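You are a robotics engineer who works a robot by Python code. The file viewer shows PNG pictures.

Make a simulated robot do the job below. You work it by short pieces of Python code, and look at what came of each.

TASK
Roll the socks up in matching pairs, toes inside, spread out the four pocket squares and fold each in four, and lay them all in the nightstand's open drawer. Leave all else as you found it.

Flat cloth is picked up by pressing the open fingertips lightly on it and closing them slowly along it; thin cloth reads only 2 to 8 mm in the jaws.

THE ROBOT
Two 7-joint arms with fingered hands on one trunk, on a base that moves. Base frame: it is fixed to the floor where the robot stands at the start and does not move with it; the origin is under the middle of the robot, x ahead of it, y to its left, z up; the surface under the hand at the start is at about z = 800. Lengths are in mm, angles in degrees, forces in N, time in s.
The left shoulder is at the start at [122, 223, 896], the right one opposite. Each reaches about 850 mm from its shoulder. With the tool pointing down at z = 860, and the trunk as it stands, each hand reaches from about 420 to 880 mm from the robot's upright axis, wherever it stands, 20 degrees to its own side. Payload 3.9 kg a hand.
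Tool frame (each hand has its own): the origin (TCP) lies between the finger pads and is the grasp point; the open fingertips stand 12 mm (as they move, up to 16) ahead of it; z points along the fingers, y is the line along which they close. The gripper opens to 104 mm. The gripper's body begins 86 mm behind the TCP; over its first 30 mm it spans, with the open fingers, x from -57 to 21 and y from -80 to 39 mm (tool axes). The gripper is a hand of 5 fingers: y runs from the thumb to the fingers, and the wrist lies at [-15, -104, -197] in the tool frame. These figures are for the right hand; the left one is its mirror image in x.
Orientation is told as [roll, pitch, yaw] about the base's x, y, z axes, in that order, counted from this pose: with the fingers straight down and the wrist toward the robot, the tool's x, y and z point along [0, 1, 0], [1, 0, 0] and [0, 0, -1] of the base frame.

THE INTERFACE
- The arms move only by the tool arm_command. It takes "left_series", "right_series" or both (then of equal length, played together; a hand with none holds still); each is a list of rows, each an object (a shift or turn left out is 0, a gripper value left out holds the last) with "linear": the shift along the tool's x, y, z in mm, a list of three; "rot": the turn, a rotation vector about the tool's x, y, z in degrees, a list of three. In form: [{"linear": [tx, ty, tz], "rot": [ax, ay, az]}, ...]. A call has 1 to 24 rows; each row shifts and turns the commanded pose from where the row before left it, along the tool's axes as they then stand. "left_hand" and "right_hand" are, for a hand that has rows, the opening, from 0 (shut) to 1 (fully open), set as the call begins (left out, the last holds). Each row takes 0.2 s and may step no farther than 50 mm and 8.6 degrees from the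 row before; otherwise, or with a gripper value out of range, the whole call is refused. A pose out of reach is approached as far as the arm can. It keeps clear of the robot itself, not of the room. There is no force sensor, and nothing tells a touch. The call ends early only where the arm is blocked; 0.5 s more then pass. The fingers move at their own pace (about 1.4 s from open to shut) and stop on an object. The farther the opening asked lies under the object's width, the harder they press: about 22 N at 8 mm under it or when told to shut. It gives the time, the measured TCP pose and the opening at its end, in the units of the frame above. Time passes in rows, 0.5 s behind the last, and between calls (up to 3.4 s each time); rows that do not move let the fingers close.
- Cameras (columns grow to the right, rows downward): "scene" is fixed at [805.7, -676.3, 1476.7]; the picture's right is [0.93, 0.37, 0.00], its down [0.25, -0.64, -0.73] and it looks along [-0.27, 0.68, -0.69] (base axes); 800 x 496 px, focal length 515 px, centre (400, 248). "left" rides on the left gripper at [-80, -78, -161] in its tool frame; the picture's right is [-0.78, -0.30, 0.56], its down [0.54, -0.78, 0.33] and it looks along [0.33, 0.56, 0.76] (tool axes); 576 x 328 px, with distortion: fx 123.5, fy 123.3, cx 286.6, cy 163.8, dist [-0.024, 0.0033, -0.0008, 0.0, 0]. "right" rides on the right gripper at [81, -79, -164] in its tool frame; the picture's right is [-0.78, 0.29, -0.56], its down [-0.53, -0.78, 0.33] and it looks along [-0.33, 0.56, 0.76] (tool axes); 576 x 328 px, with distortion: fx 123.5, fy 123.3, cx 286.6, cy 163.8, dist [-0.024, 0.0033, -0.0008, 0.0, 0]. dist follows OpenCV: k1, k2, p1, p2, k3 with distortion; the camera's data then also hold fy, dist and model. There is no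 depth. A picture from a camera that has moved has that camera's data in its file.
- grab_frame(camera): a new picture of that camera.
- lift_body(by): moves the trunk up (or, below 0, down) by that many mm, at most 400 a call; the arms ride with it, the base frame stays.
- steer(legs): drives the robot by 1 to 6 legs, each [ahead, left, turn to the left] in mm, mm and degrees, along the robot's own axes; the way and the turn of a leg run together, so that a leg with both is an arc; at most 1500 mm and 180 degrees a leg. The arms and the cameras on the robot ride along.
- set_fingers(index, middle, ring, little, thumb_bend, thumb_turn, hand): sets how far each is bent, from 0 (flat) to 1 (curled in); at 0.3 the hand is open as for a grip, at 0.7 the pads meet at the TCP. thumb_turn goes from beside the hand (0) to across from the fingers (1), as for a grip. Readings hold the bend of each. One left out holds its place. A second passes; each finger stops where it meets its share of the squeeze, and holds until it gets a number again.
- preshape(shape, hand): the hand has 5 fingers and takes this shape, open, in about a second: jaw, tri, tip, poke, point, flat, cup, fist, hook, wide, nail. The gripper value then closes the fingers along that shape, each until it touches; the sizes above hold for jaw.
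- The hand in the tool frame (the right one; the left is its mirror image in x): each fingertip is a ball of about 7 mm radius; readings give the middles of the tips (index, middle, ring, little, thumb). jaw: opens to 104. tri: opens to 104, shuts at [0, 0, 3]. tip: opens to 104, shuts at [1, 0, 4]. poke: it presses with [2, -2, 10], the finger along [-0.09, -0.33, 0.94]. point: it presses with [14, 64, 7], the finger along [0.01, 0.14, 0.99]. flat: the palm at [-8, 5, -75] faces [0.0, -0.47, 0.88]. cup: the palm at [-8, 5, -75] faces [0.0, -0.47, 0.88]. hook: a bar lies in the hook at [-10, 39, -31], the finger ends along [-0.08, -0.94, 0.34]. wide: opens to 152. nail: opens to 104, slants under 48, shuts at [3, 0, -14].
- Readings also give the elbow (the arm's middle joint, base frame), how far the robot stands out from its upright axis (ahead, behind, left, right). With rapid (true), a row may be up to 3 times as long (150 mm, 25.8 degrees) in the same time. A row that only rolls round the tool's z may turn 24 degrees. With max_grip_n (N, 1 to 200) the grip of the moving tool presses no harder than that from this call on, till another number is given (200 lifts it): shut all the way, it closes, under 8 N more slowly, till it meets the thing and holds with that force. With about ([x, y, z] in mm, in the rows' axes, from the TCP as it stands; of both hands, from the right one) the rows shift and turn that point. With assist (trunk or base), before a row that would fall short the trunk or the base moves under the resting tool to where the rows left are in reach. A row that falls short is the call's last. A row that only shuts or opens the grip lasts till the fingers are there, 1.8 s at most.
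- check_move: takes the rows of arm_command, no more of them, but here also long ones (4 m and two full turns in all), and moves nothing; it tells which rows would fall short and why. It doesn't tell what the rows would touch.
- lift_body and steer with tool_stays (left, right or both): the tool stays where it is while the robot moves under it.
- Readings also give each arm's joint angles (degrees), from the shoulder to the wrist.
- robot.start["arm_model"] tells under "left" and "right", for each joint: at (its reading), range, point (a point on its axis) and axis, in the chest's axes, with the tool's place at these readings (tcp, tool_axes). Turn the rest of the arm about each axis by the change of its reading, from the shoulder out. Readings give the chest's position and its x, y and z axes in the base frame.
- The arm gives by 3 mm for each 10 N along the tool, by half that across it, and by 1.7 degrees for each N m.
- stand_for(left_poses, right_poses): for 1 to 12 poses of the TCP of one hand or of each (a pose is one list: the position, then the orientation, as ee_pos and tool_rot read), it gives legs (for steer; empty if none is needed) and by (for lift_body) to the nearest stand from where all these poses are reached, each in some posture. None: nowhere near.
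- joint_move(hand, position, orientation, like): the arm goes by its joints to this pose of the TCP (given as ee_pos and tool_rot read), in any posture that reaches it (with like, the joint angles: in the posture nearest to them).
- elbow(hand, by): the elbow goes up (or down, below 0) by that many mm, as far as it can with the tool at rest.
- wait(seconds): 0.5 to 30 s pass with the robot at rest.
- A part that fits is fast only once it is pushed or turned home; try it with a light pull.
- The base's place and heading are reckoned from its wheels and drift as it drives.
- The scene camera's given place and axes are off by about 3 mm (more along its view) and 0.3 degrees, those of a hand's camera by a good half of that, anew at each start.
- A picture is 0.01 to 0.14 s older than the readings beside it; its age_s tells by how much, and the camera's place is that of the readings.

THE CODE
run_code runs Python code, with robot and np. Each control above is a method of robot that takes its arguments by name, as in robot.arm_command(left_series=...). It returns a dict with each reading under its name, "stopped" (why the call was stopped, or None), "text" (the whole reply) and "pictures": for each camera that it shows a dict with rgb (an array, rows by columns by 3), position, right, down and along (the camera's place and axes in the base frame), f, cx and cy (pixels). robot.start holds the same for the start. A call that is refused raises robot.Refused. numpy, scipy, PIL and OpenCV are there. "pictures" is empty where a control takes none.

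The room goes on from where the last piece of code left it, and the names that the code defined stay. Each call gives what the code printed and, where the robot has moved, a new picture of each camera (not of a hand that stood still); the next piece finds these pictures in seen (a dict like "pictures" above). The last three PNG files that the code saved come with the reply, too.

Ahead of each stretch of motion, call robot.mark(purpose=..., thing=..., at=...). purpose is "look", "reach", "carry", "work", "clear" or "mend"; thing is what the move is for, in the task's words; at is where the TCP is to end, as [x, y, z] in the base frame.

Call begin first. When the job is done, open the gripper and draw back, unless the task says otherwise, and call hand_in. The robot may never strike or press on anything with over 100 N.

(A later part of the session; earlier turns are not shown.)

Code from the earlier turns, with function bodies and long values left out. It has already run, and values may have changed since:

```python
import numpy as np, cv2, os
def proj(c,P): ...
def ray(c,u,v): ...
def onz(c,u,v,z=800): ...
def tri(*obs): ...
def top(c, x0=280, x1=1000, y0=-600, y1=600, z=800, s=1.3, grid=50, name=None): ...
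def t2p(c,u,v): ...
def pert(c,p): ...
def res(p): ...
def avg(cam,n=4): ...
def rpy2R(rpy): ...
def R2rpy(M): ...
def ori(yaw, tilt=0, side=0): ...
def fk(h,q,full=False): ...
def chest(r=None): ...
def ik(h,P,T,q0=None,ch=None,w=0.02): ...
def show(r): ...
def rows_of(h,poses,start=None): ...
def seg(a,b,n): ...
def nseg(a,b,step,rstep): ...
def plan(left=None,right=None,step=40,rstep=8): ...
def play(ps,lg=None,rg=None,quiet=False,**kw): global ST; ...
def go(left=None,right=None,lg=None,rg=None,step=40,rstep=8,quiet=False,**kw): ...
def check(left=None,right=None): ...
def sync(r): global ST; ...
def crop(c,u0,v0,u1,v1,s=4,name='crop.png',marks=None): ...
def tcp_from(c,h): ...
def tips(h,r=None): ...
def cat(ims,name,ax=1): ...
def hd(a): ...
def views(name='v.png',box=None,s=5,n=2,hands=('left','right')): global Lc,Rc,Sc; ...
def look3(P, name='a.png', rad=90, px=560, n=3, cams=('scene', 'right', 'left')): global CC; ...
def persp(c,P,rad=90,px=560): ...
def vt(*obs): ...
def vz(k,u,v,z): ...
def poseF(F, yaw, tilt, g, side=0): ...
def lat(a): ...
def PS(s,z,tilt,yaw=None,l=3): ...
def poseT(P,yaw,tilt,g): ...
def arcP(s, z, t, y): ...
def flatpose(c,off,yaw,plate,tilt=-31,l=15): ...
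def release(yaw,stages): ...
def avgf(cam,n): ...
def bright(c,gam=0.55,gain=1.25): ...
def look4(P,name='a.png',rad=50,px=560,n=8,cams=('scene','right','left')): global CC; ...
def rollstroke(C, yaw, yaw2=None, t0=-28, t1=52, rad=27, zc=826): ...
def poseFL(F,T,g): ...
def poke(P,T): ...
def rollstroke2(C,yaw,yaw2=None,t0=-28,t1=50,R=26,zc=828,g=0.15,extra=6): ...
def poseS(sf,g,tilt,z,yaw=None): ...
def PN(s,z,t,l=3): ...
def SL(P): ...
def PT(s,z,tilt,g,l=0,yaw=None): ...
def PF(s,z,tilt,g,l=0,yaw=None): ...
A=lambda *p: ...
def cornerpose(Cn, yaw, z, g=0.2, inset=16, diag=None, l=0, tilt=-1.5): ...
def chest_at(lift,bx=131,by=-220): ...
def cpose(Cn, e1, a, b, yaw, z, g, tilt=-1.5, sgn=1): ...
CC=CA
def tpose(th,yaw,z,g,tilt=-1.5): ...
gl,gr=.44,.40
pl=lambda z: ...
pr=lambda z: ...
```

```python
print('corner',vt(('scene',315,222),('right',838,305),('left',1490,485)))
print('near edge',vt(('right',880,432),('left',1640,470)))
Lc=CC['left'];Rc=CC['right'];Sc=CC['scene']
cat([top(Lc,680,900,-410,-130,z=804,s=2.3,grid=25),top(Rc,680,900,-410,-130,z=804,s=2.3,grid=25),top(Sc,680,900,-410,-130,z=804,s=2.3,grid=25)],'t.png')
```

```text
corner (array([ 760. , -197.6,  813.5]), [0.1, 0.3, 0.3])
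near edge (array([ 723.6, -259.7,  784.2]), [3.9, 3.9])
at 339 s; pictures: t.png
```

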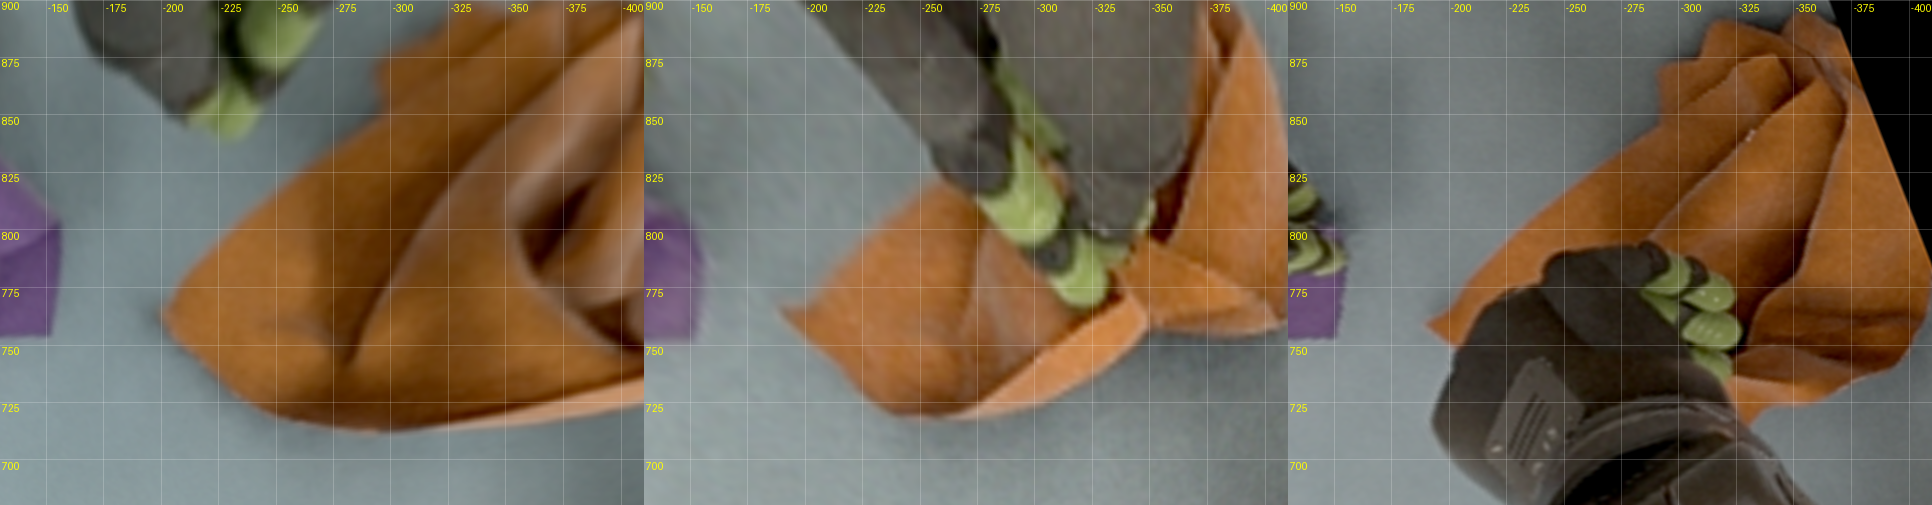

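```python
gl=.42
pl=lambda z: tpose((757,-219),-80,z,gl)
R1=(A(738,-376,892),ori(28,-3))
robot.mark(purpose='mend',thing='orange pocket square: pinch the left corner again',at=pl(811)[0].round().tolist())
check([pl(850),pl(811)],[R1,R1])
go(left=[pl(845),pl(822),pl(811)],right=[R1,R1,R1],lg=gl,step=[25,12,6],max_grip_n=20)
look4([762,-235,810],'a.png',rad=65,px=560,n=2)
print(tips('left').round(1))
```

```text
every row is in reach
left fingertips at the last pose, as now bent (base frame): [[758.0, -255.0, 807.0], [773.0, -250.0, 808.0], [789.0, -248.0, 811.0], [804.0, -247.0, 825.0], [764.0, -249.0, 811.0]]
right fingertips at the last pose, as now bent (base frame): [[733.0, -364.0, 888.0], [742.0, -387.0, 889.0], [751.0, -400.0, 892.0], [759.0, -413.0, 905.0], [739.0, -377.0, 890.0]]
t 341.6 stopped None
left [761.0, -249.6, 813.0] [0.0, -1.7, -79.8] w 43.6 err [-1.1 -1.7  2. ] bend [0.53, 0.53, 0.53, 0.53, 0.53, 1.0] q [83, 5, -78, 39, 105, -62, -56]
right [738.2, -375.4, 893.0] [0.2, -3.3, 27.8] w 0.0 err [0.2 0.6 1. ] bend [0.7, 0.72, 0.72, 0.72, 0.7, 1.0] q [76, 40, -64, 91, 62, -65, 19]
[[ 760.3 -279.3  809.7]
 [ 777.5 -276.4  810.7]
 [ 793.2 -273.7  814.3]
 [ 810.6 -273.1  825.5]
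 [ 757.1 -221.8  809.8]]
at 342 s; pictures: scene, right, left, a.png
```

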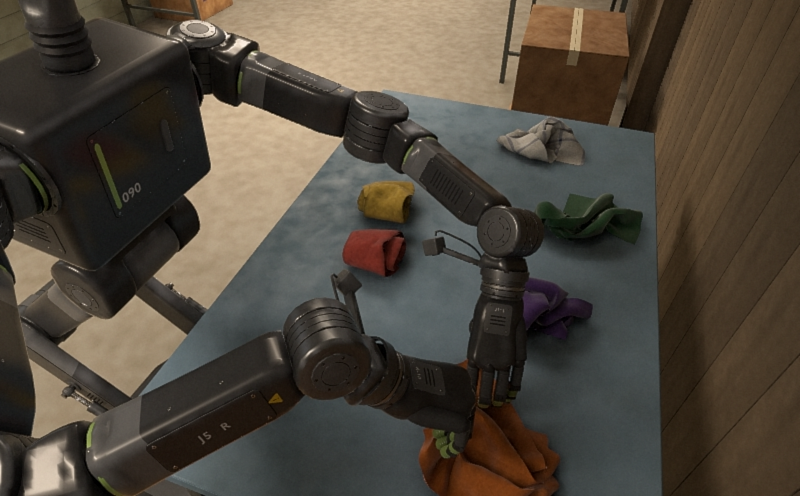

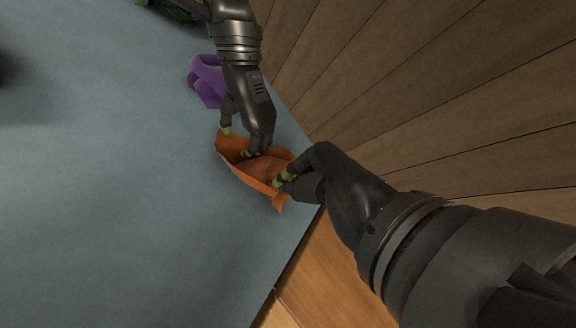

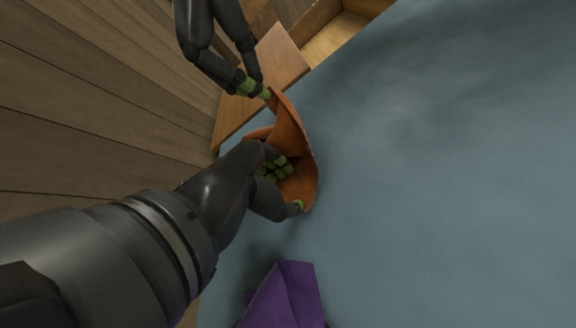

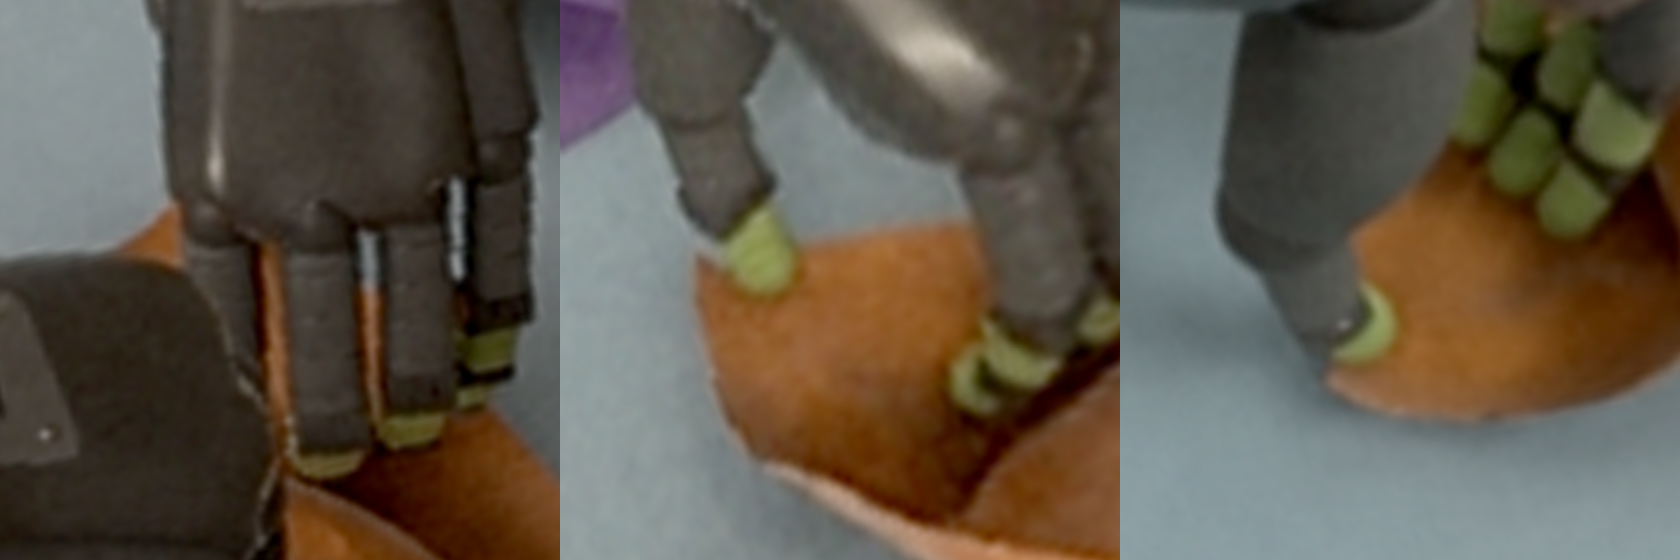

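```python
play(dict(left=[pl(811.3)]*5),lg=0,max_grip_n=7)
robot.mark(purpose='work',thing='orange pocket square: lift by two corners',at=[755,-215,890])
go(left=[pl(825),(A(757,-220,888),ori(-62,-3))],step=[7,18],lg=0,max_grip_n=20)
look4([755,-280,850],'a.png',rad=150,px=640,n=2)
```

```text
t 343.2 stopped None
left [761.5, -249.2, 812.9] [0.0, -1.4, -80.2] w 5.3 err [-0.6 -1.3  1.6] bend [0.7, 0.69, 0.7, 0.69, 0.65, 1.0] q [83, 4, -78, 38, 105, -62, -56]
right [738.3, -375.2, 892.8] [0.2, -3.2, 27.9] w 0.0 err [0.3 0.8 0.8] bend [0.7, 0.72, 0.72, 0.72, 0.7, 1.0] q [76, 40, -64, 91, 62, -65, 19]
t 345.1 stopped None
left [756.0, -220.9, 888.4] [0.1, -3.1, -62.0] w 0.0 err [-1.  -0.9  0.4] bend [0.7, 0.71, 0.71, 0.71, 0.7, 1.0] q [91, 19, -84, 65, 97, -53, -21]
right [738.3, -375.0, 892.7] [0.2, -3.2, 27.8] w 0.0 err [0.3 1.  0.7] bend [0.7, 0.72, 0.72, 0.72, 0.7, 1.0] q [77, 40, -64, 91, 62, -65, 19]
at 346 s; pictures: scene, left, a.png
```

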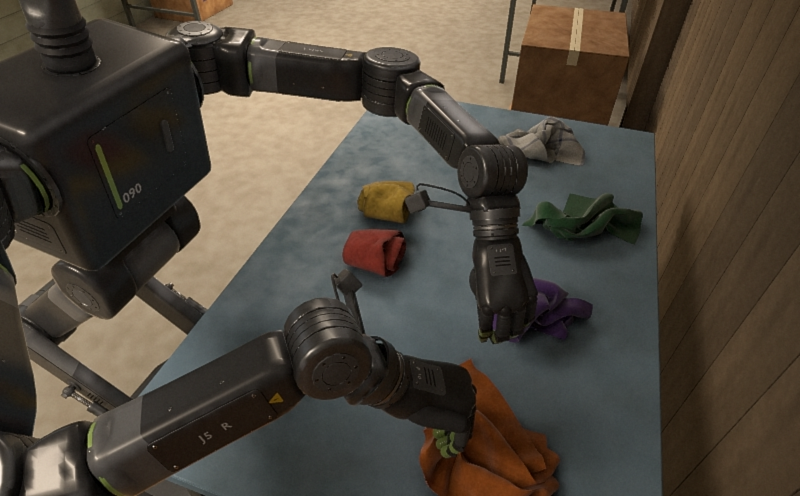

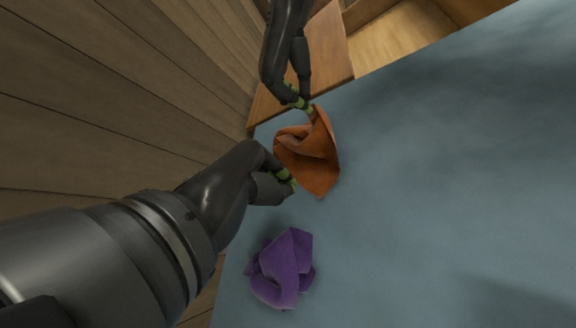

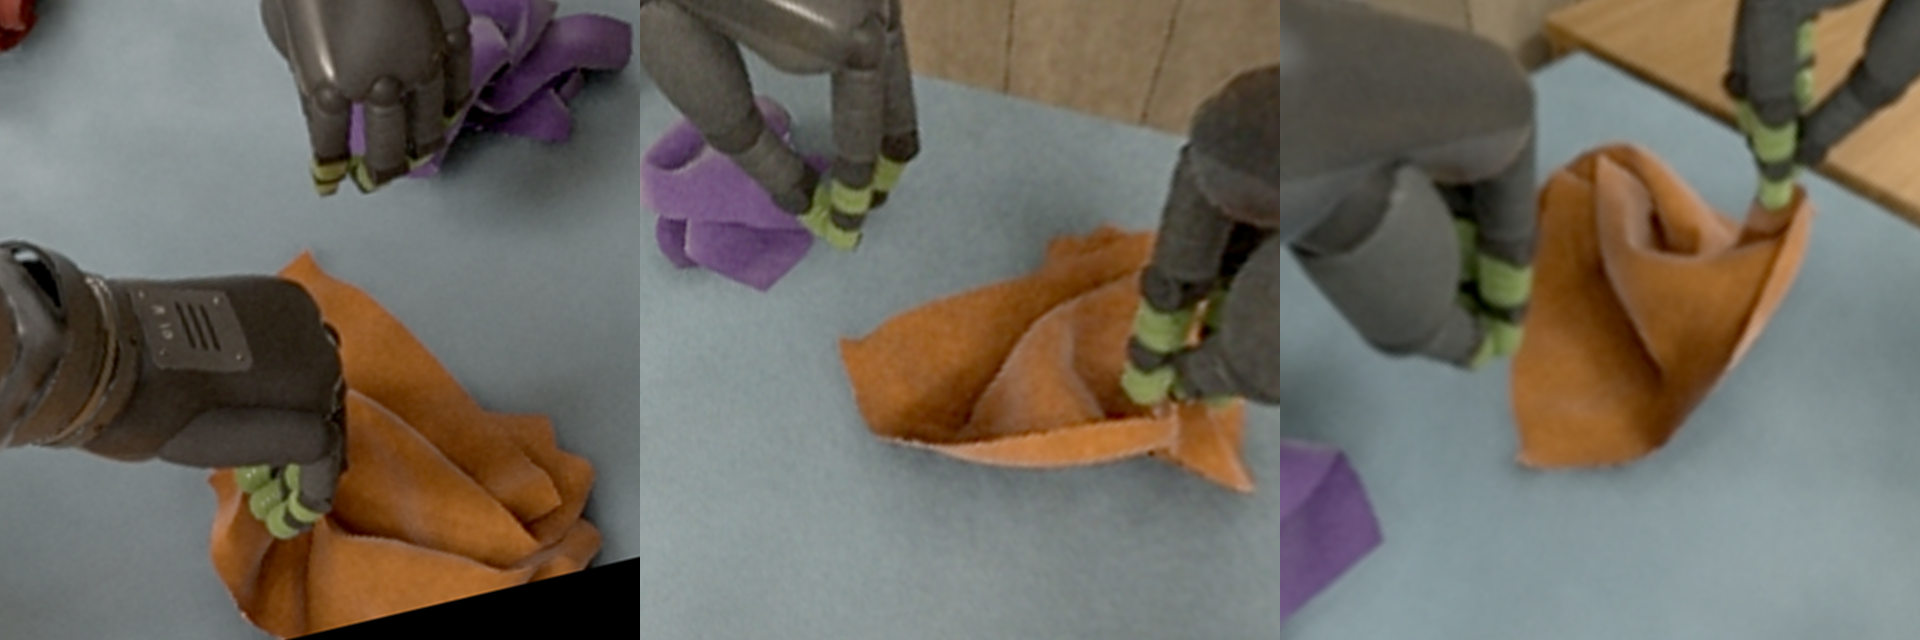

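```python
print('corner',vt(('scene',306,251),('right',840,338),('left',1520,465)))
for p in [(345,285),(400,330),(440,375),(478,410)]: print(vz('scene',*p,804))
Lc=CC['left'];Rc=CC['right'];Sc=CC['scene']
cat([top(Lc,680,900,-410,-130,z=804,s=2.3,grid=25),top(Rc,680,900,-410,-130,z=804,s=2.3,grid=25),top(Sc,680,900,-410,-130,z=804,s=2.3,grid=25)],'t.png')
```

```text
corner (array([ 739.4, -215.3,  812.5]), [0.4, 1.0, 1.0])
[ 761.2 -228.3  804. ]
[ 791.8 -251.7  804. ]
[ 814.  -275.2  804. ]
[ 834.  -292.6  804. ]
at 346 s; pictures: t.png
```

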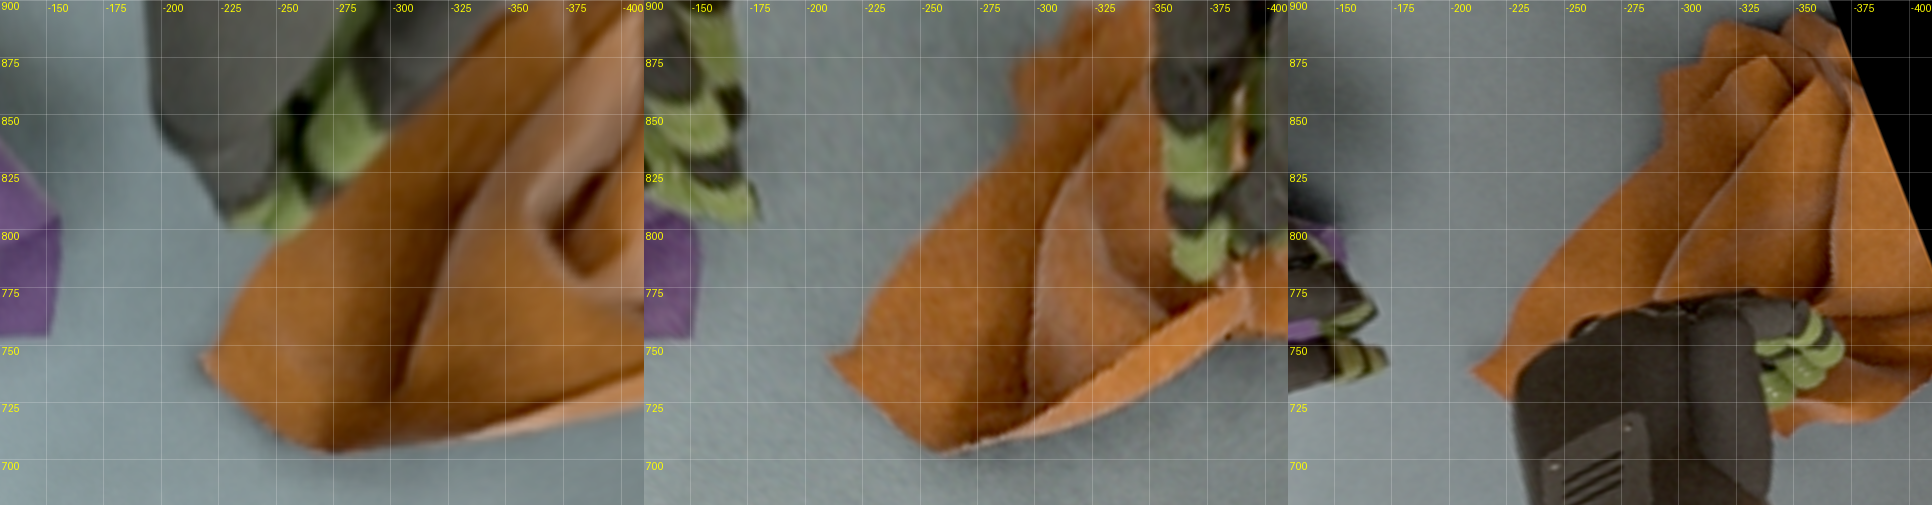

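```python
gl=.58
pl=lambda z: tpose((736,-241),-36,z,gl,tilt=-1)
robot.mark(purpose='mend',thing='orange pocket square: pinch the left corner wider',at=pl(811)[0].round().tolist())
check([pl(850),pl(811)],[R1,R1])
go(left=[pl(845),pl(822),pl(811.3)],lg=gl,step=[25,12,6])
look4([765,-262,810],'b.png',rad=65,px=560,n=2)
play(dict(left=[pl(811.5)]*7),lg=0,max_grip_n=7)
look4([765,-262,815],'a.png',rad=65,px=560,n=2)
print(tips('left').round(1))
```

```text
every row is in reach
left fingertips at the last pose, as now bent (base frame): [[767.0, -272.0, 807.0], [776.0, -256.0, 808.0], [786.0, -244.0, 812.0], [795.0, -232.0, 824.0], [766.0, -262.0, 809.0]]
right fingertips at the last pose, as now bent (base frame): [[733.0, -364.0, 889.0], [742.0, -387.0, 889.0], [751.0, -400.0, 892.0], [759.0, -413.0, 905.0], [741.0, -376.0, 891.0]]
t 348.2 stopped None
left [765.2, -264.7, 812.9] [0.0, -1.1, -36.1] w 60.4 err [-1.3 -1.6  1.6] bend [0.47, 0.47, 0.47, 0.47, 0.47, 1.0] q [91, 10, -99, 64, 74, -43, 26]
right [738.2, -375.1, 893.0] [0.2, -3.3, 27.9] w 0.0 err [0.2 0.9 1. ] bend [0.7, 0.72, 0.72, 0.72, 0.7, 1.0] q [77, 40, -64, 91, 62, -65, 19]
t 350.9 stopped None
left [765.7, -264.4, 814.3] [0.0, -1.3, -36.2] w 0.0 err [-0.8 -1.3  2.8] bend [0.7, 0.71, 0.72, 0.72, 0.7, 1.0] q [91, 10, -99, 64, 74, -43, 26]
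right [738.1, -375.4, 892.8] [0.2, -3.3, 27.8] w 0.0 err [0.1 0.6 0.8] bend [0.7, 0.72, 0.72, 0.72, 0.7, 1.0] q [77, 40, -64, 91, 62, -65, 19]
[[ 764.9 -270.2  810.7]
 [ 775.1 -257.3  810.6]
 [ 782.1 -242.3  814.5]
 [ 790.8 -231.   826.5]
 [ 757.9 -257.1  810.1]]
at 351 s; pictures: scene, left, b.png, a.png
```

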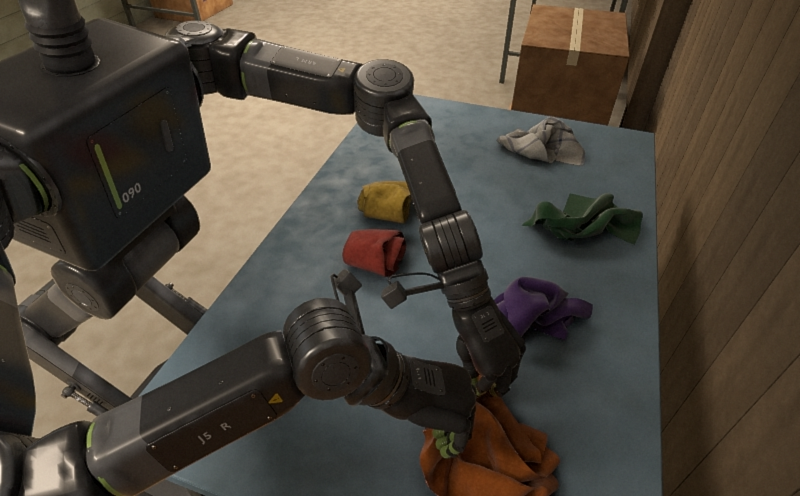

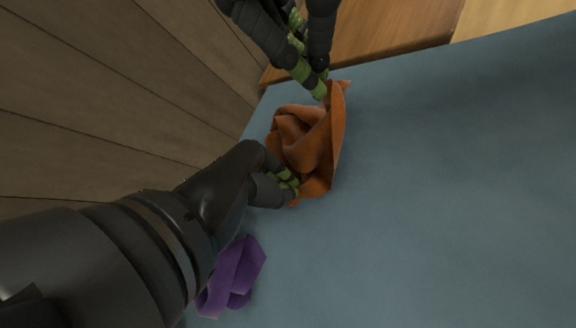

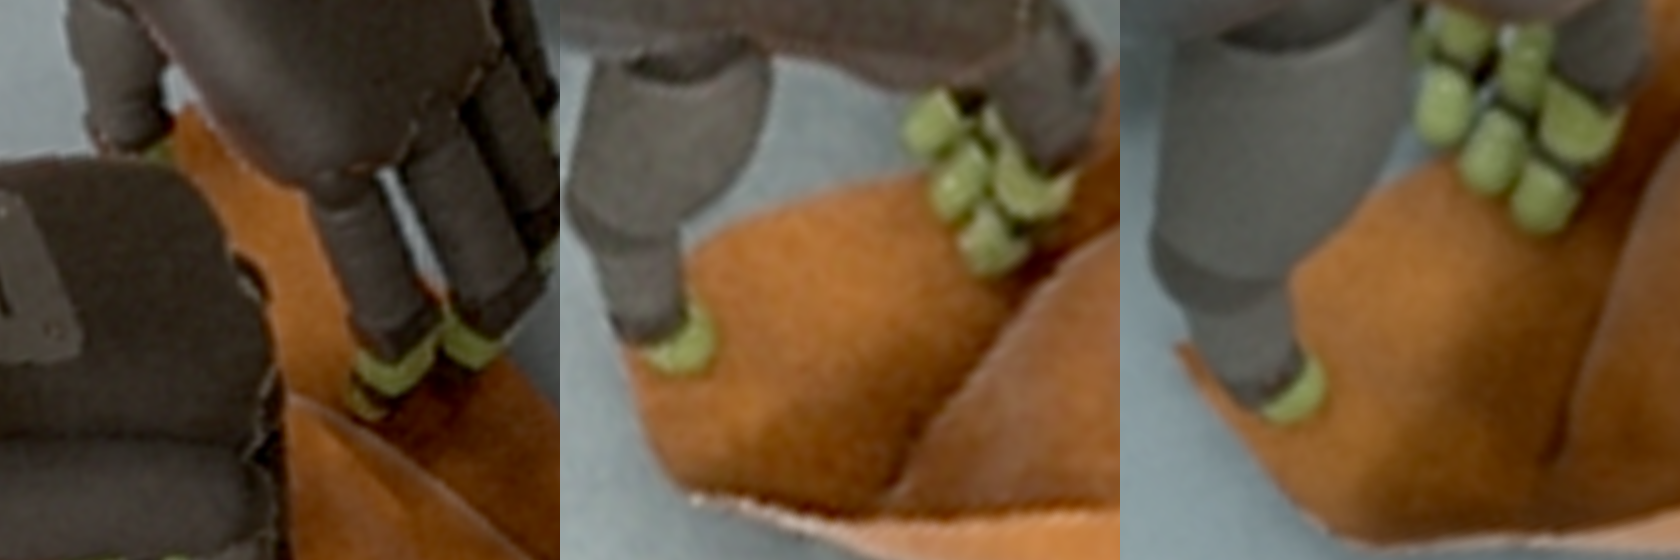

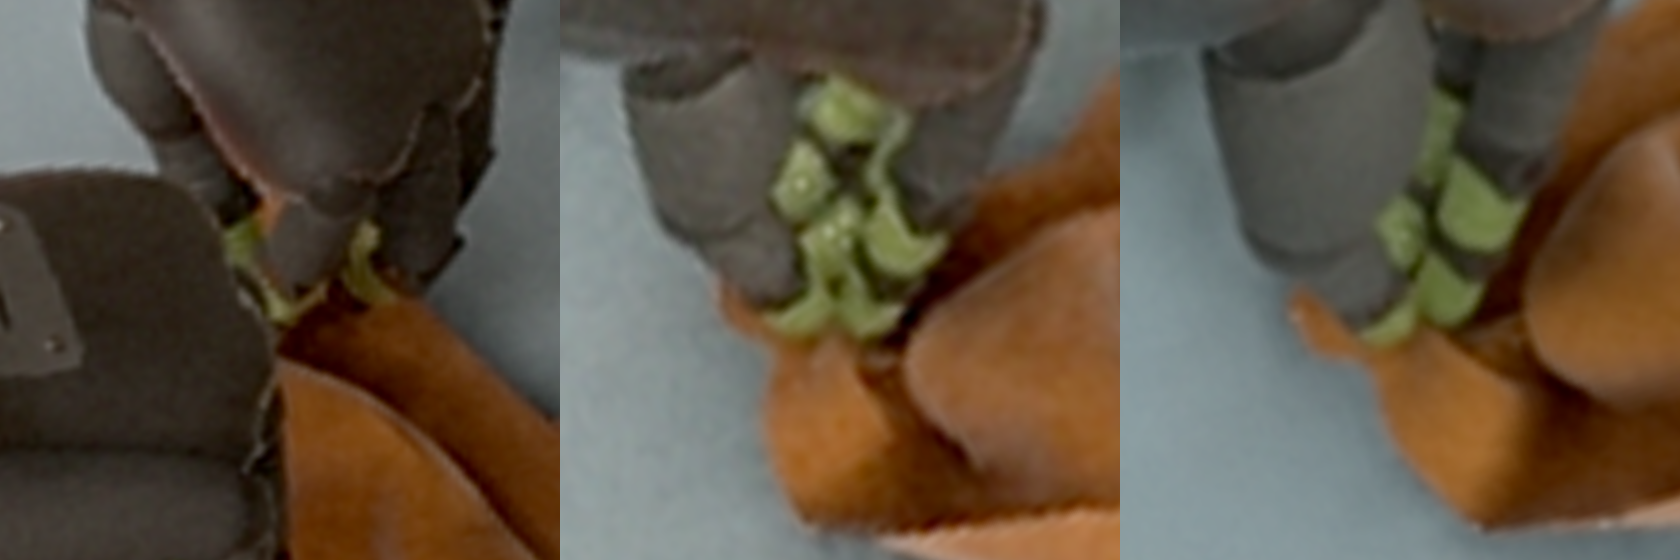

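```python
look4([763,-262,815],'a.png',rad=35,px=640,n=8)
```

```text
at 351 s; pictures: a.png
```

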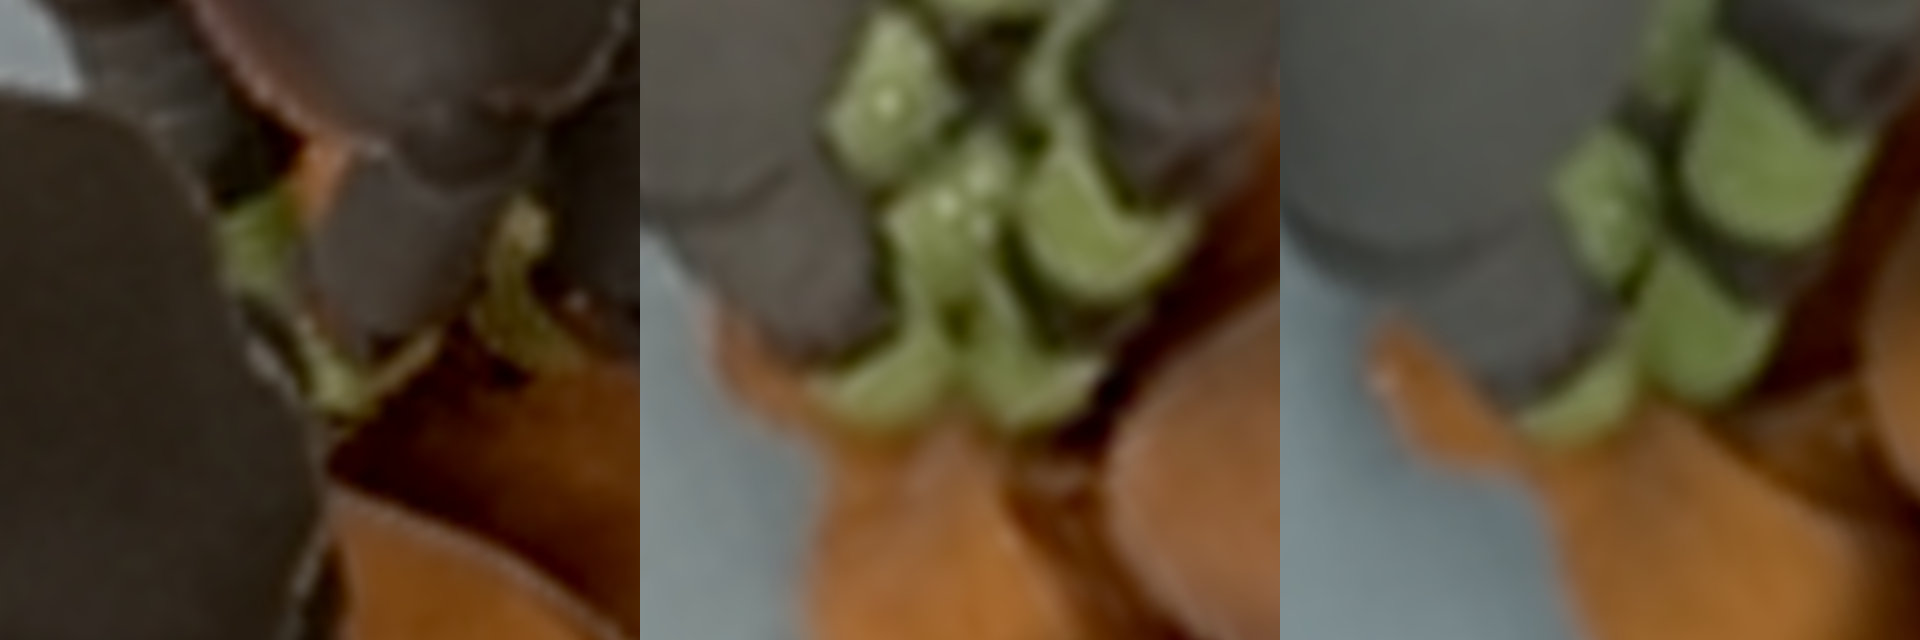

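```python
go(left=[pl(820),pl(845)],step=[4,8])
look4([763,-262,828],'a.png',rad=55,px=640,n=3)
```

```text
t 353.1 stopped None
left [765.4, -264.6, 845.6] [0.0, -1.1, -36.1] w 0.0 err [-1.1 -1.5  0.6] bend [0.7, 0.71, 0.72, 0.72, 0.7, 1.0] q [94, 11, -97, 66, 75, -46, 26]
right [738.4, -375.4, 892.7] [0.2, -3.2, 27.8] w 0.0 err [0.4 0.6 0.7] bend [0.7, 0.72, 0.72, 0.72, 0.7, 1.0] q [77, 40, -64, 91, 62, -65, 19]
at 353 s; pictures: scene, left, a.png
```

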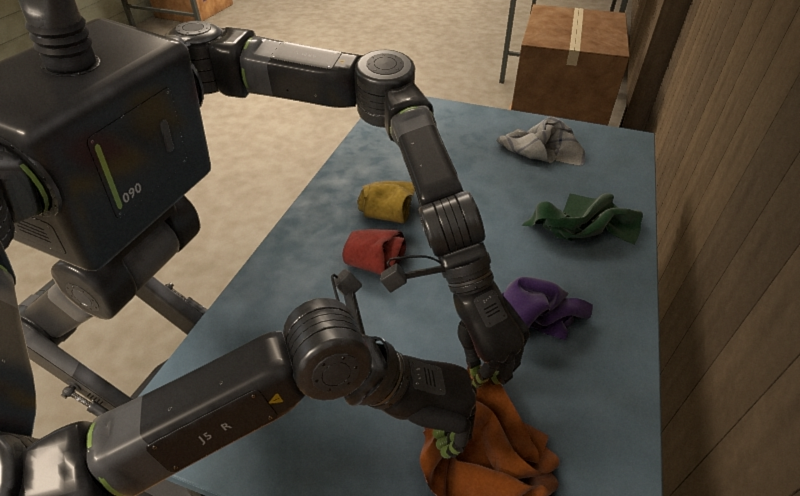

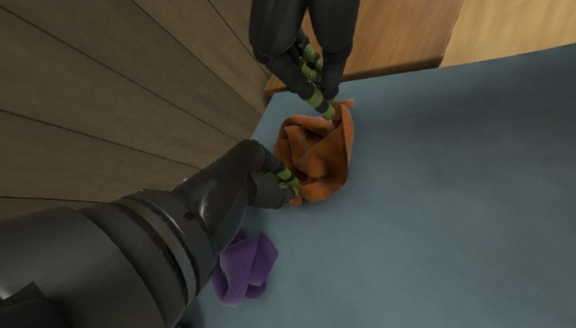

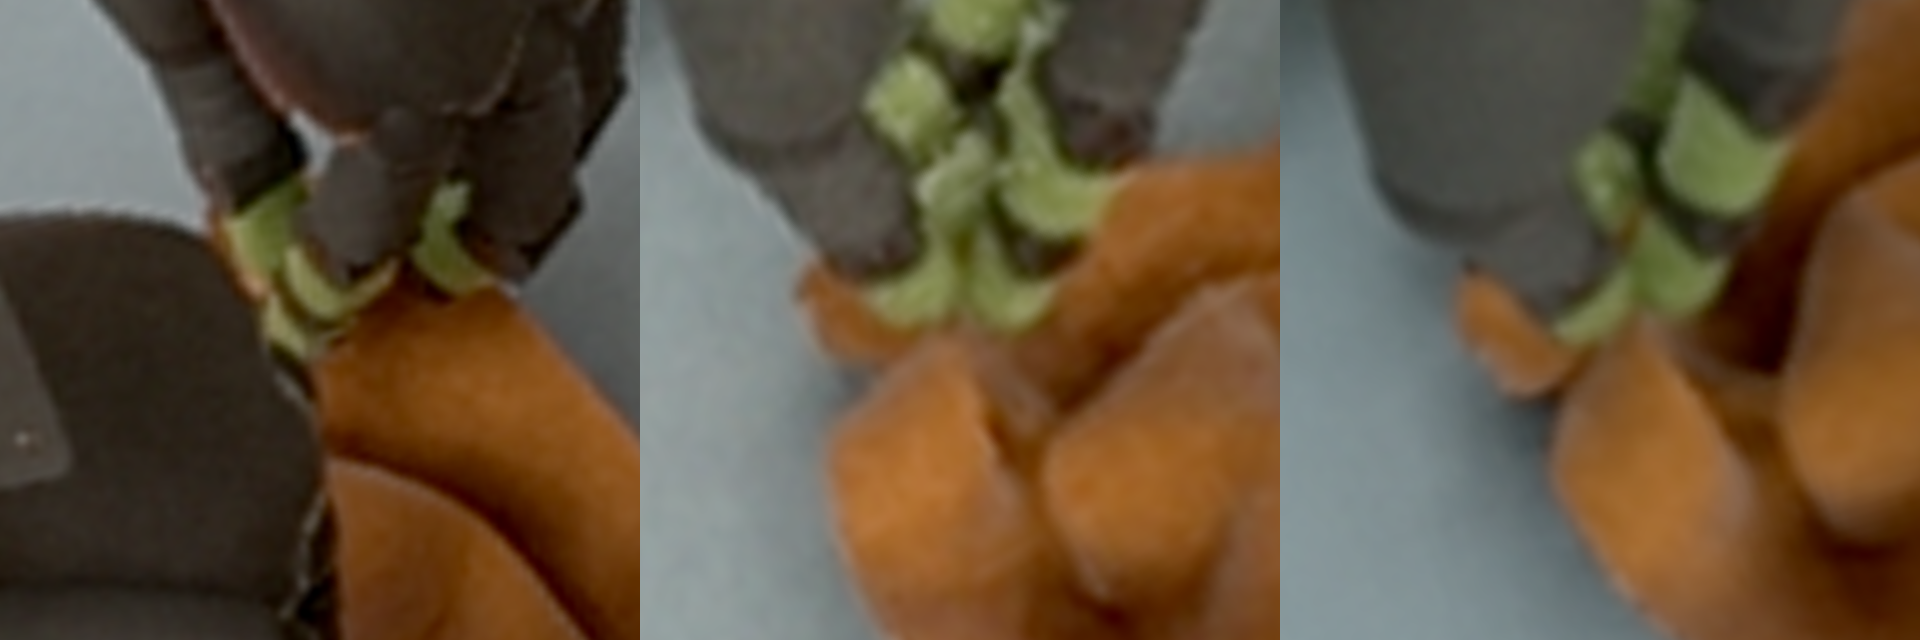

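```python
robot.mark(purpose='work',thing='orange pocket square: lift and open',at=[770,-405,1075])
wl=[(A(762,-245,900),ori(-32,-3)),(A(765,-215,985),ori(-25,-8)),(A(770,-205,1075),ori(-20,-14))]
wr=[(A(745,-385,915),ori(30,-3)),(A(760,-400,990),ori(35,-8)),(A(770,-405,1075),ori(38,-14))]
check(wl,wr)
go(left=wl,right=wr,step=22)
look4([775,-305,950],'a.png',rad=210,px=640,n=2)
```

```text
every row is in reach
left fingertips at the last pose, as now bent (base frame): [[771.0, -214.0, 1072.0], [775.0, -196.0, 1072.0], [778.0, -179.0, 1075.0], [781.0, -165.0, 1087.0], [762.0, -202.0, 1069.0]]
right fingertips at the last pose, as now bent (base frame): [[764.0, -394.0, 1072.0], [776.0, -415.0, 1072.0], [787.0, -426.0, 1076.0], [795.0, -439.0, 1088.0], [773.0, -404.0, 1074.0]]
t 356.4 stopped None
left [768.0, -205.8, 1075.8] [0.1, -13.8, -20.2] w 0.0 err [-2.  -0.8  0.8] bend [0.69, 0.71, 0.72, 0.72, 0.7, 1.0] q [115, 22, -92, 82, 71, -60, 47]
right [770.4, -405.1, 1075.1] [0.3, -14.0, 38.0] w 0.0 err [ 0.4 -0.1  0.1] bend [0.7, 0.72, 0.72, 0.72, 0.7, 1.0] q [91, 40, -53, 78, 81, -71, -3]
at 357 s; pictures: scene, right, left, a.png
```

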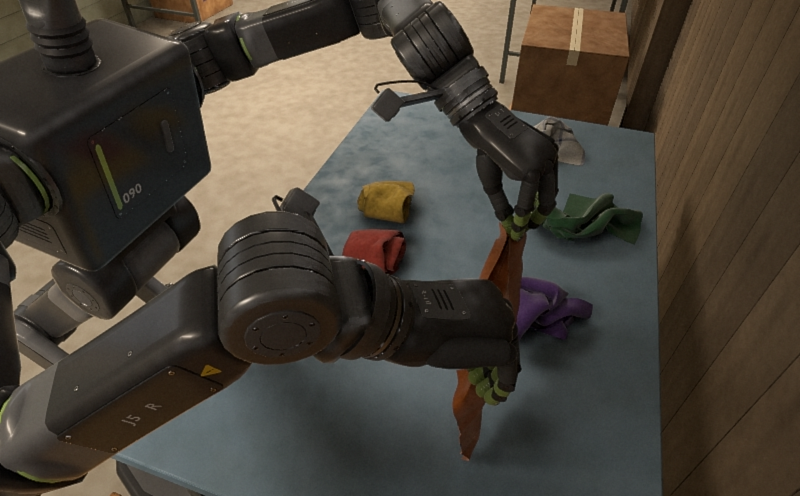

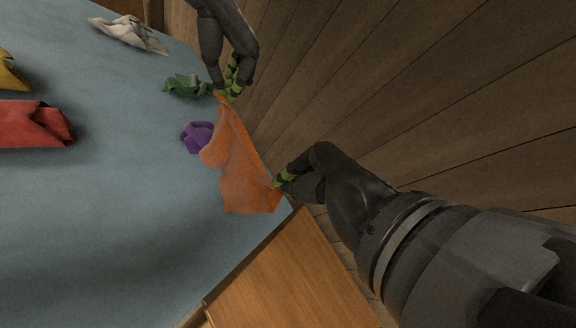

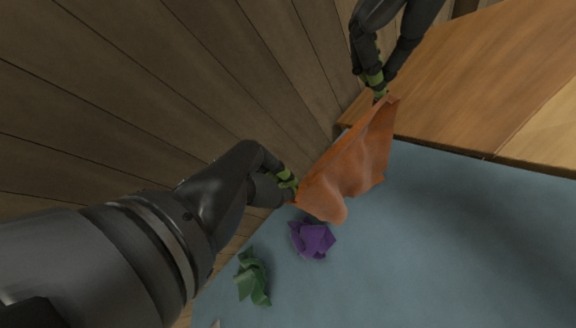

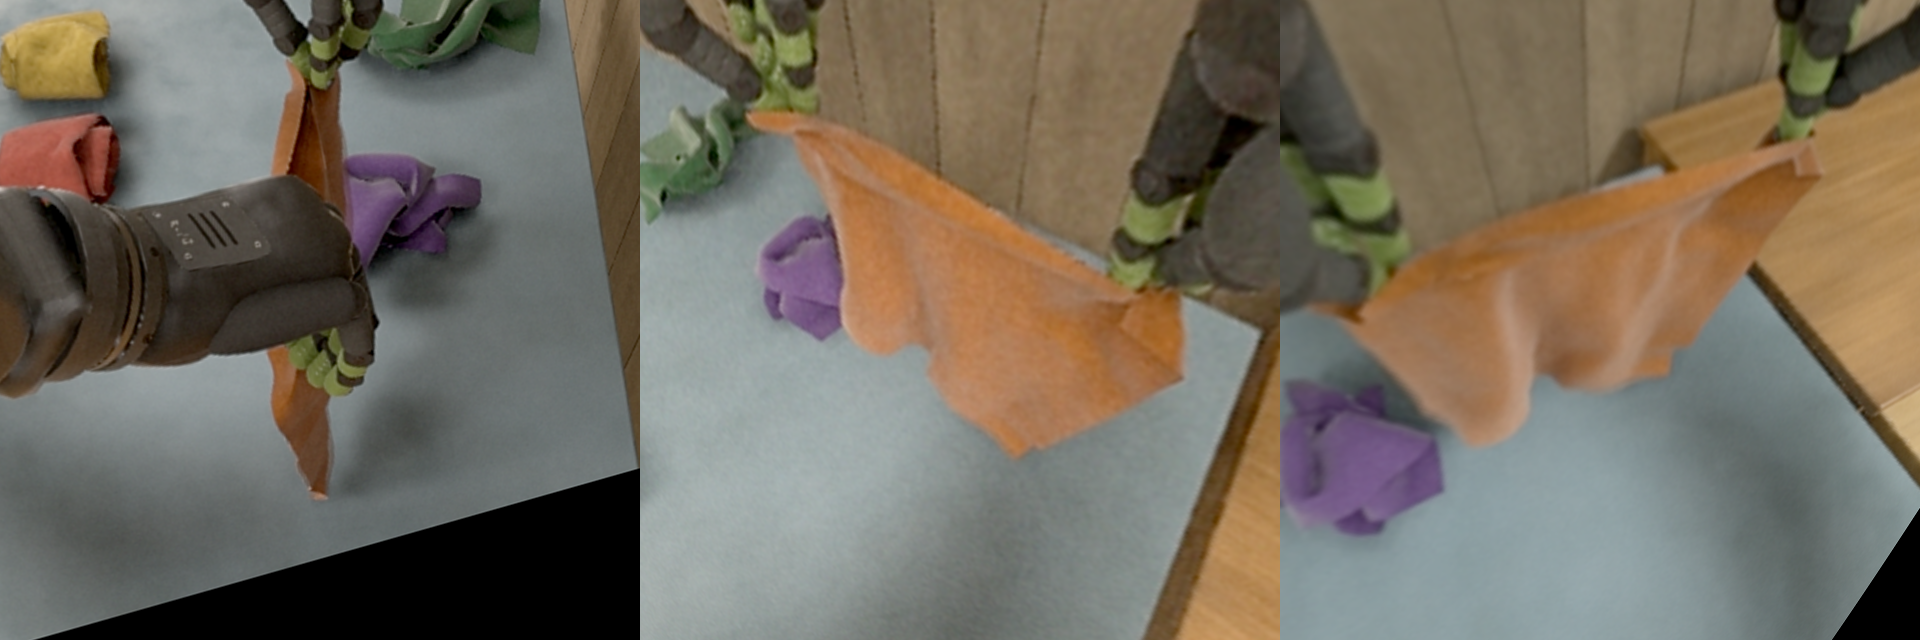

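```python
print('bottom R',vt(('scene',318,497),('right',1018,457),('left',1668,375)),vt(('scene',318,497),('right',1018,457)))
print('top R tail',vt(('right',1183,378),('left',1820,175)))
print('top L tail',vt(('right',748,118),('left',1308,308)))
print('bottom L bulge',vt(('right',885,355),('left',1482,445)))
print('bottom mid',vt(('right',930,372),('left',1565,388)))
look4([765,-260,860],'a.png',rad=110,px=640,n=4)
```

```text
bottom R (array([ 772.2, -369.6,  810. ]), [7.3, 3.3, 4.4]) (array([ 775.2, -365.9,  801.9]), [4.7, 4.7])
top R tail (array([ 761.9, -430.9, 1034.2]), [1.7, 1.7])
top L tail (array([ 756.4, -181.1, 1064.4]), [5.9, 5.9])
bottom L bulge (array([ 797.3, -187.2,  754.9]), [0.1, 0.1])
bottom mid (array([ 776. , -275.3,  851.3]), [3.8, 3.8])
at 358 s; pictures: a.png
```

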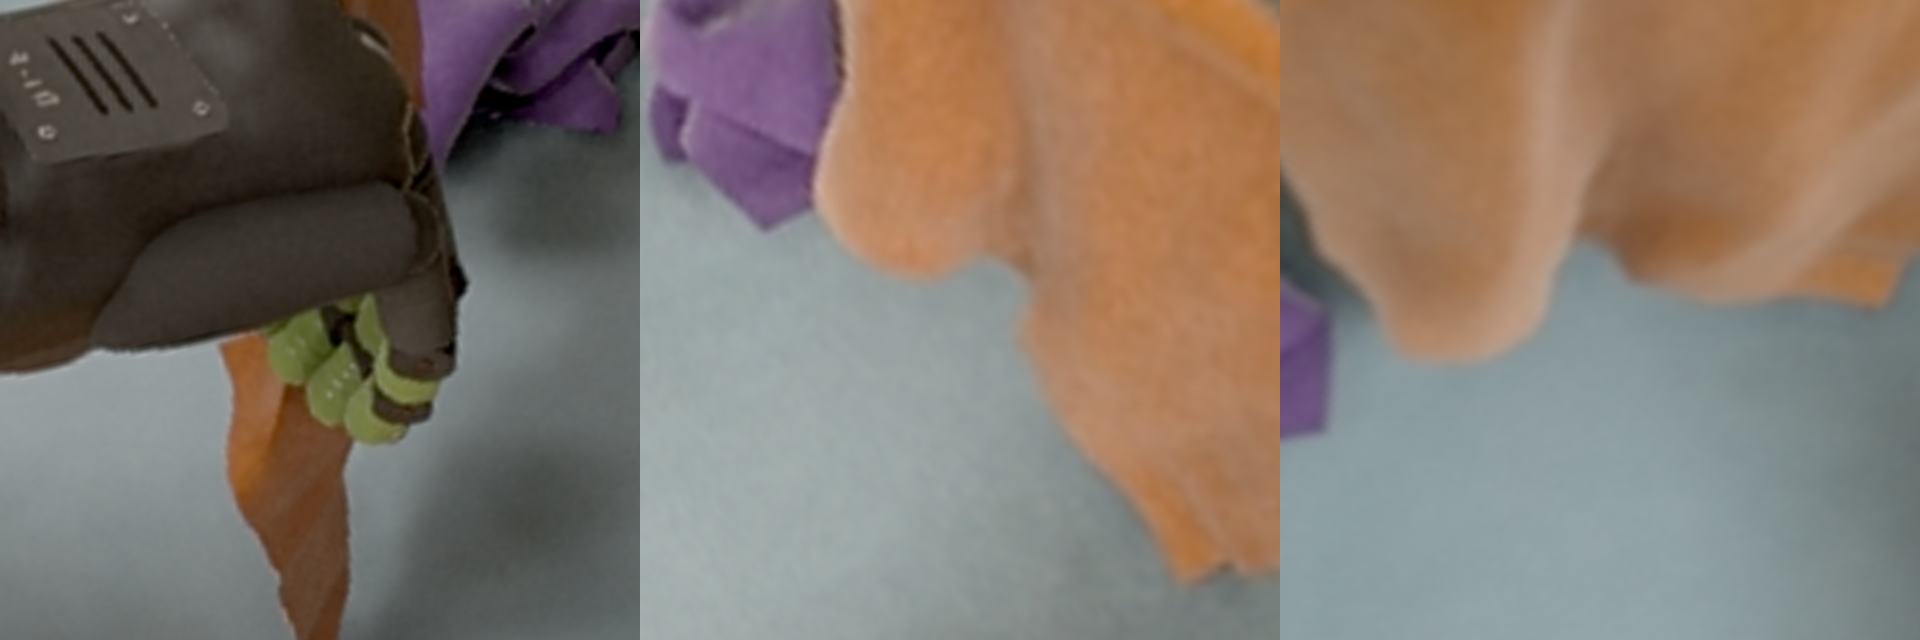

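```python
def two(x,z,yc,sep,yl,yr,t): return (A(x,yc+sep/2,z),ori(yl,t)),(A(x,yc-sep/2,z),ori(yr,t))
W=[two(820,1068,-312,202,-16,42,-14),two(785,1025,-314,203,-13,46,-13),two(720,965,-316,203,-9,51,-11),two(650,900,-318,203,-5,56,-8),two(590,848,-318,203,-2,60,-5),two(552,826,-318,203,0,62,-2)]
wl=[w[0] for w in W];wr=[w[1] for w in W]
robot.mark(purpose='work',thing='orange pocket square: lay it out flat',at=wr[-1][0].tolist())
r=check(wl,wr)
if 'every row' in r['text']:
    go(left=wl,right=wr,step=28)
    look4([650,-315,810],'a.png',rad=200,px=640,n=2)
```

```text
every row is in reach
left fingertips at the last pose, as now bent (base frame): [[556.0, -224.0, 821.0], [554.0, -206.0, 822.0], [552.0, -189.0, 826.0], [552.0, -175.0, 838.0], [544.0, -216.0, 821.0]]
right fingertips at the last pose, as now bent (base frame): [[542.0, -412.0, 822.0], [562.0, -425.0, 823.0], [577.0, -432.0, 826.0], [591.0, -438.0, 838.0], [555.0, -418.0, 824.0]]
t 362.3 stopped None
left [550.7, -217.5, 826.1] [-0.1, -2.2, 0.1] w 0.0 err [-1.3 -1.   0.1] bend [0.7, 0.71, 0.72, 0.72, 0.7, 1.0] q [97, 18, -107, 121, 44, -87, 110]
right [552.2, -418.9, 826.3] [0.2, -2.2, 61.9] w 0.0 err [0.2 0.6 0.3] bend [0.7, 0.72, 0.72, 0.72, 0.7, 1.0] q [54, 65, -56, 118, 85, -56, -18]
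at 362 s; pictures: scene, right, left, a.png
```

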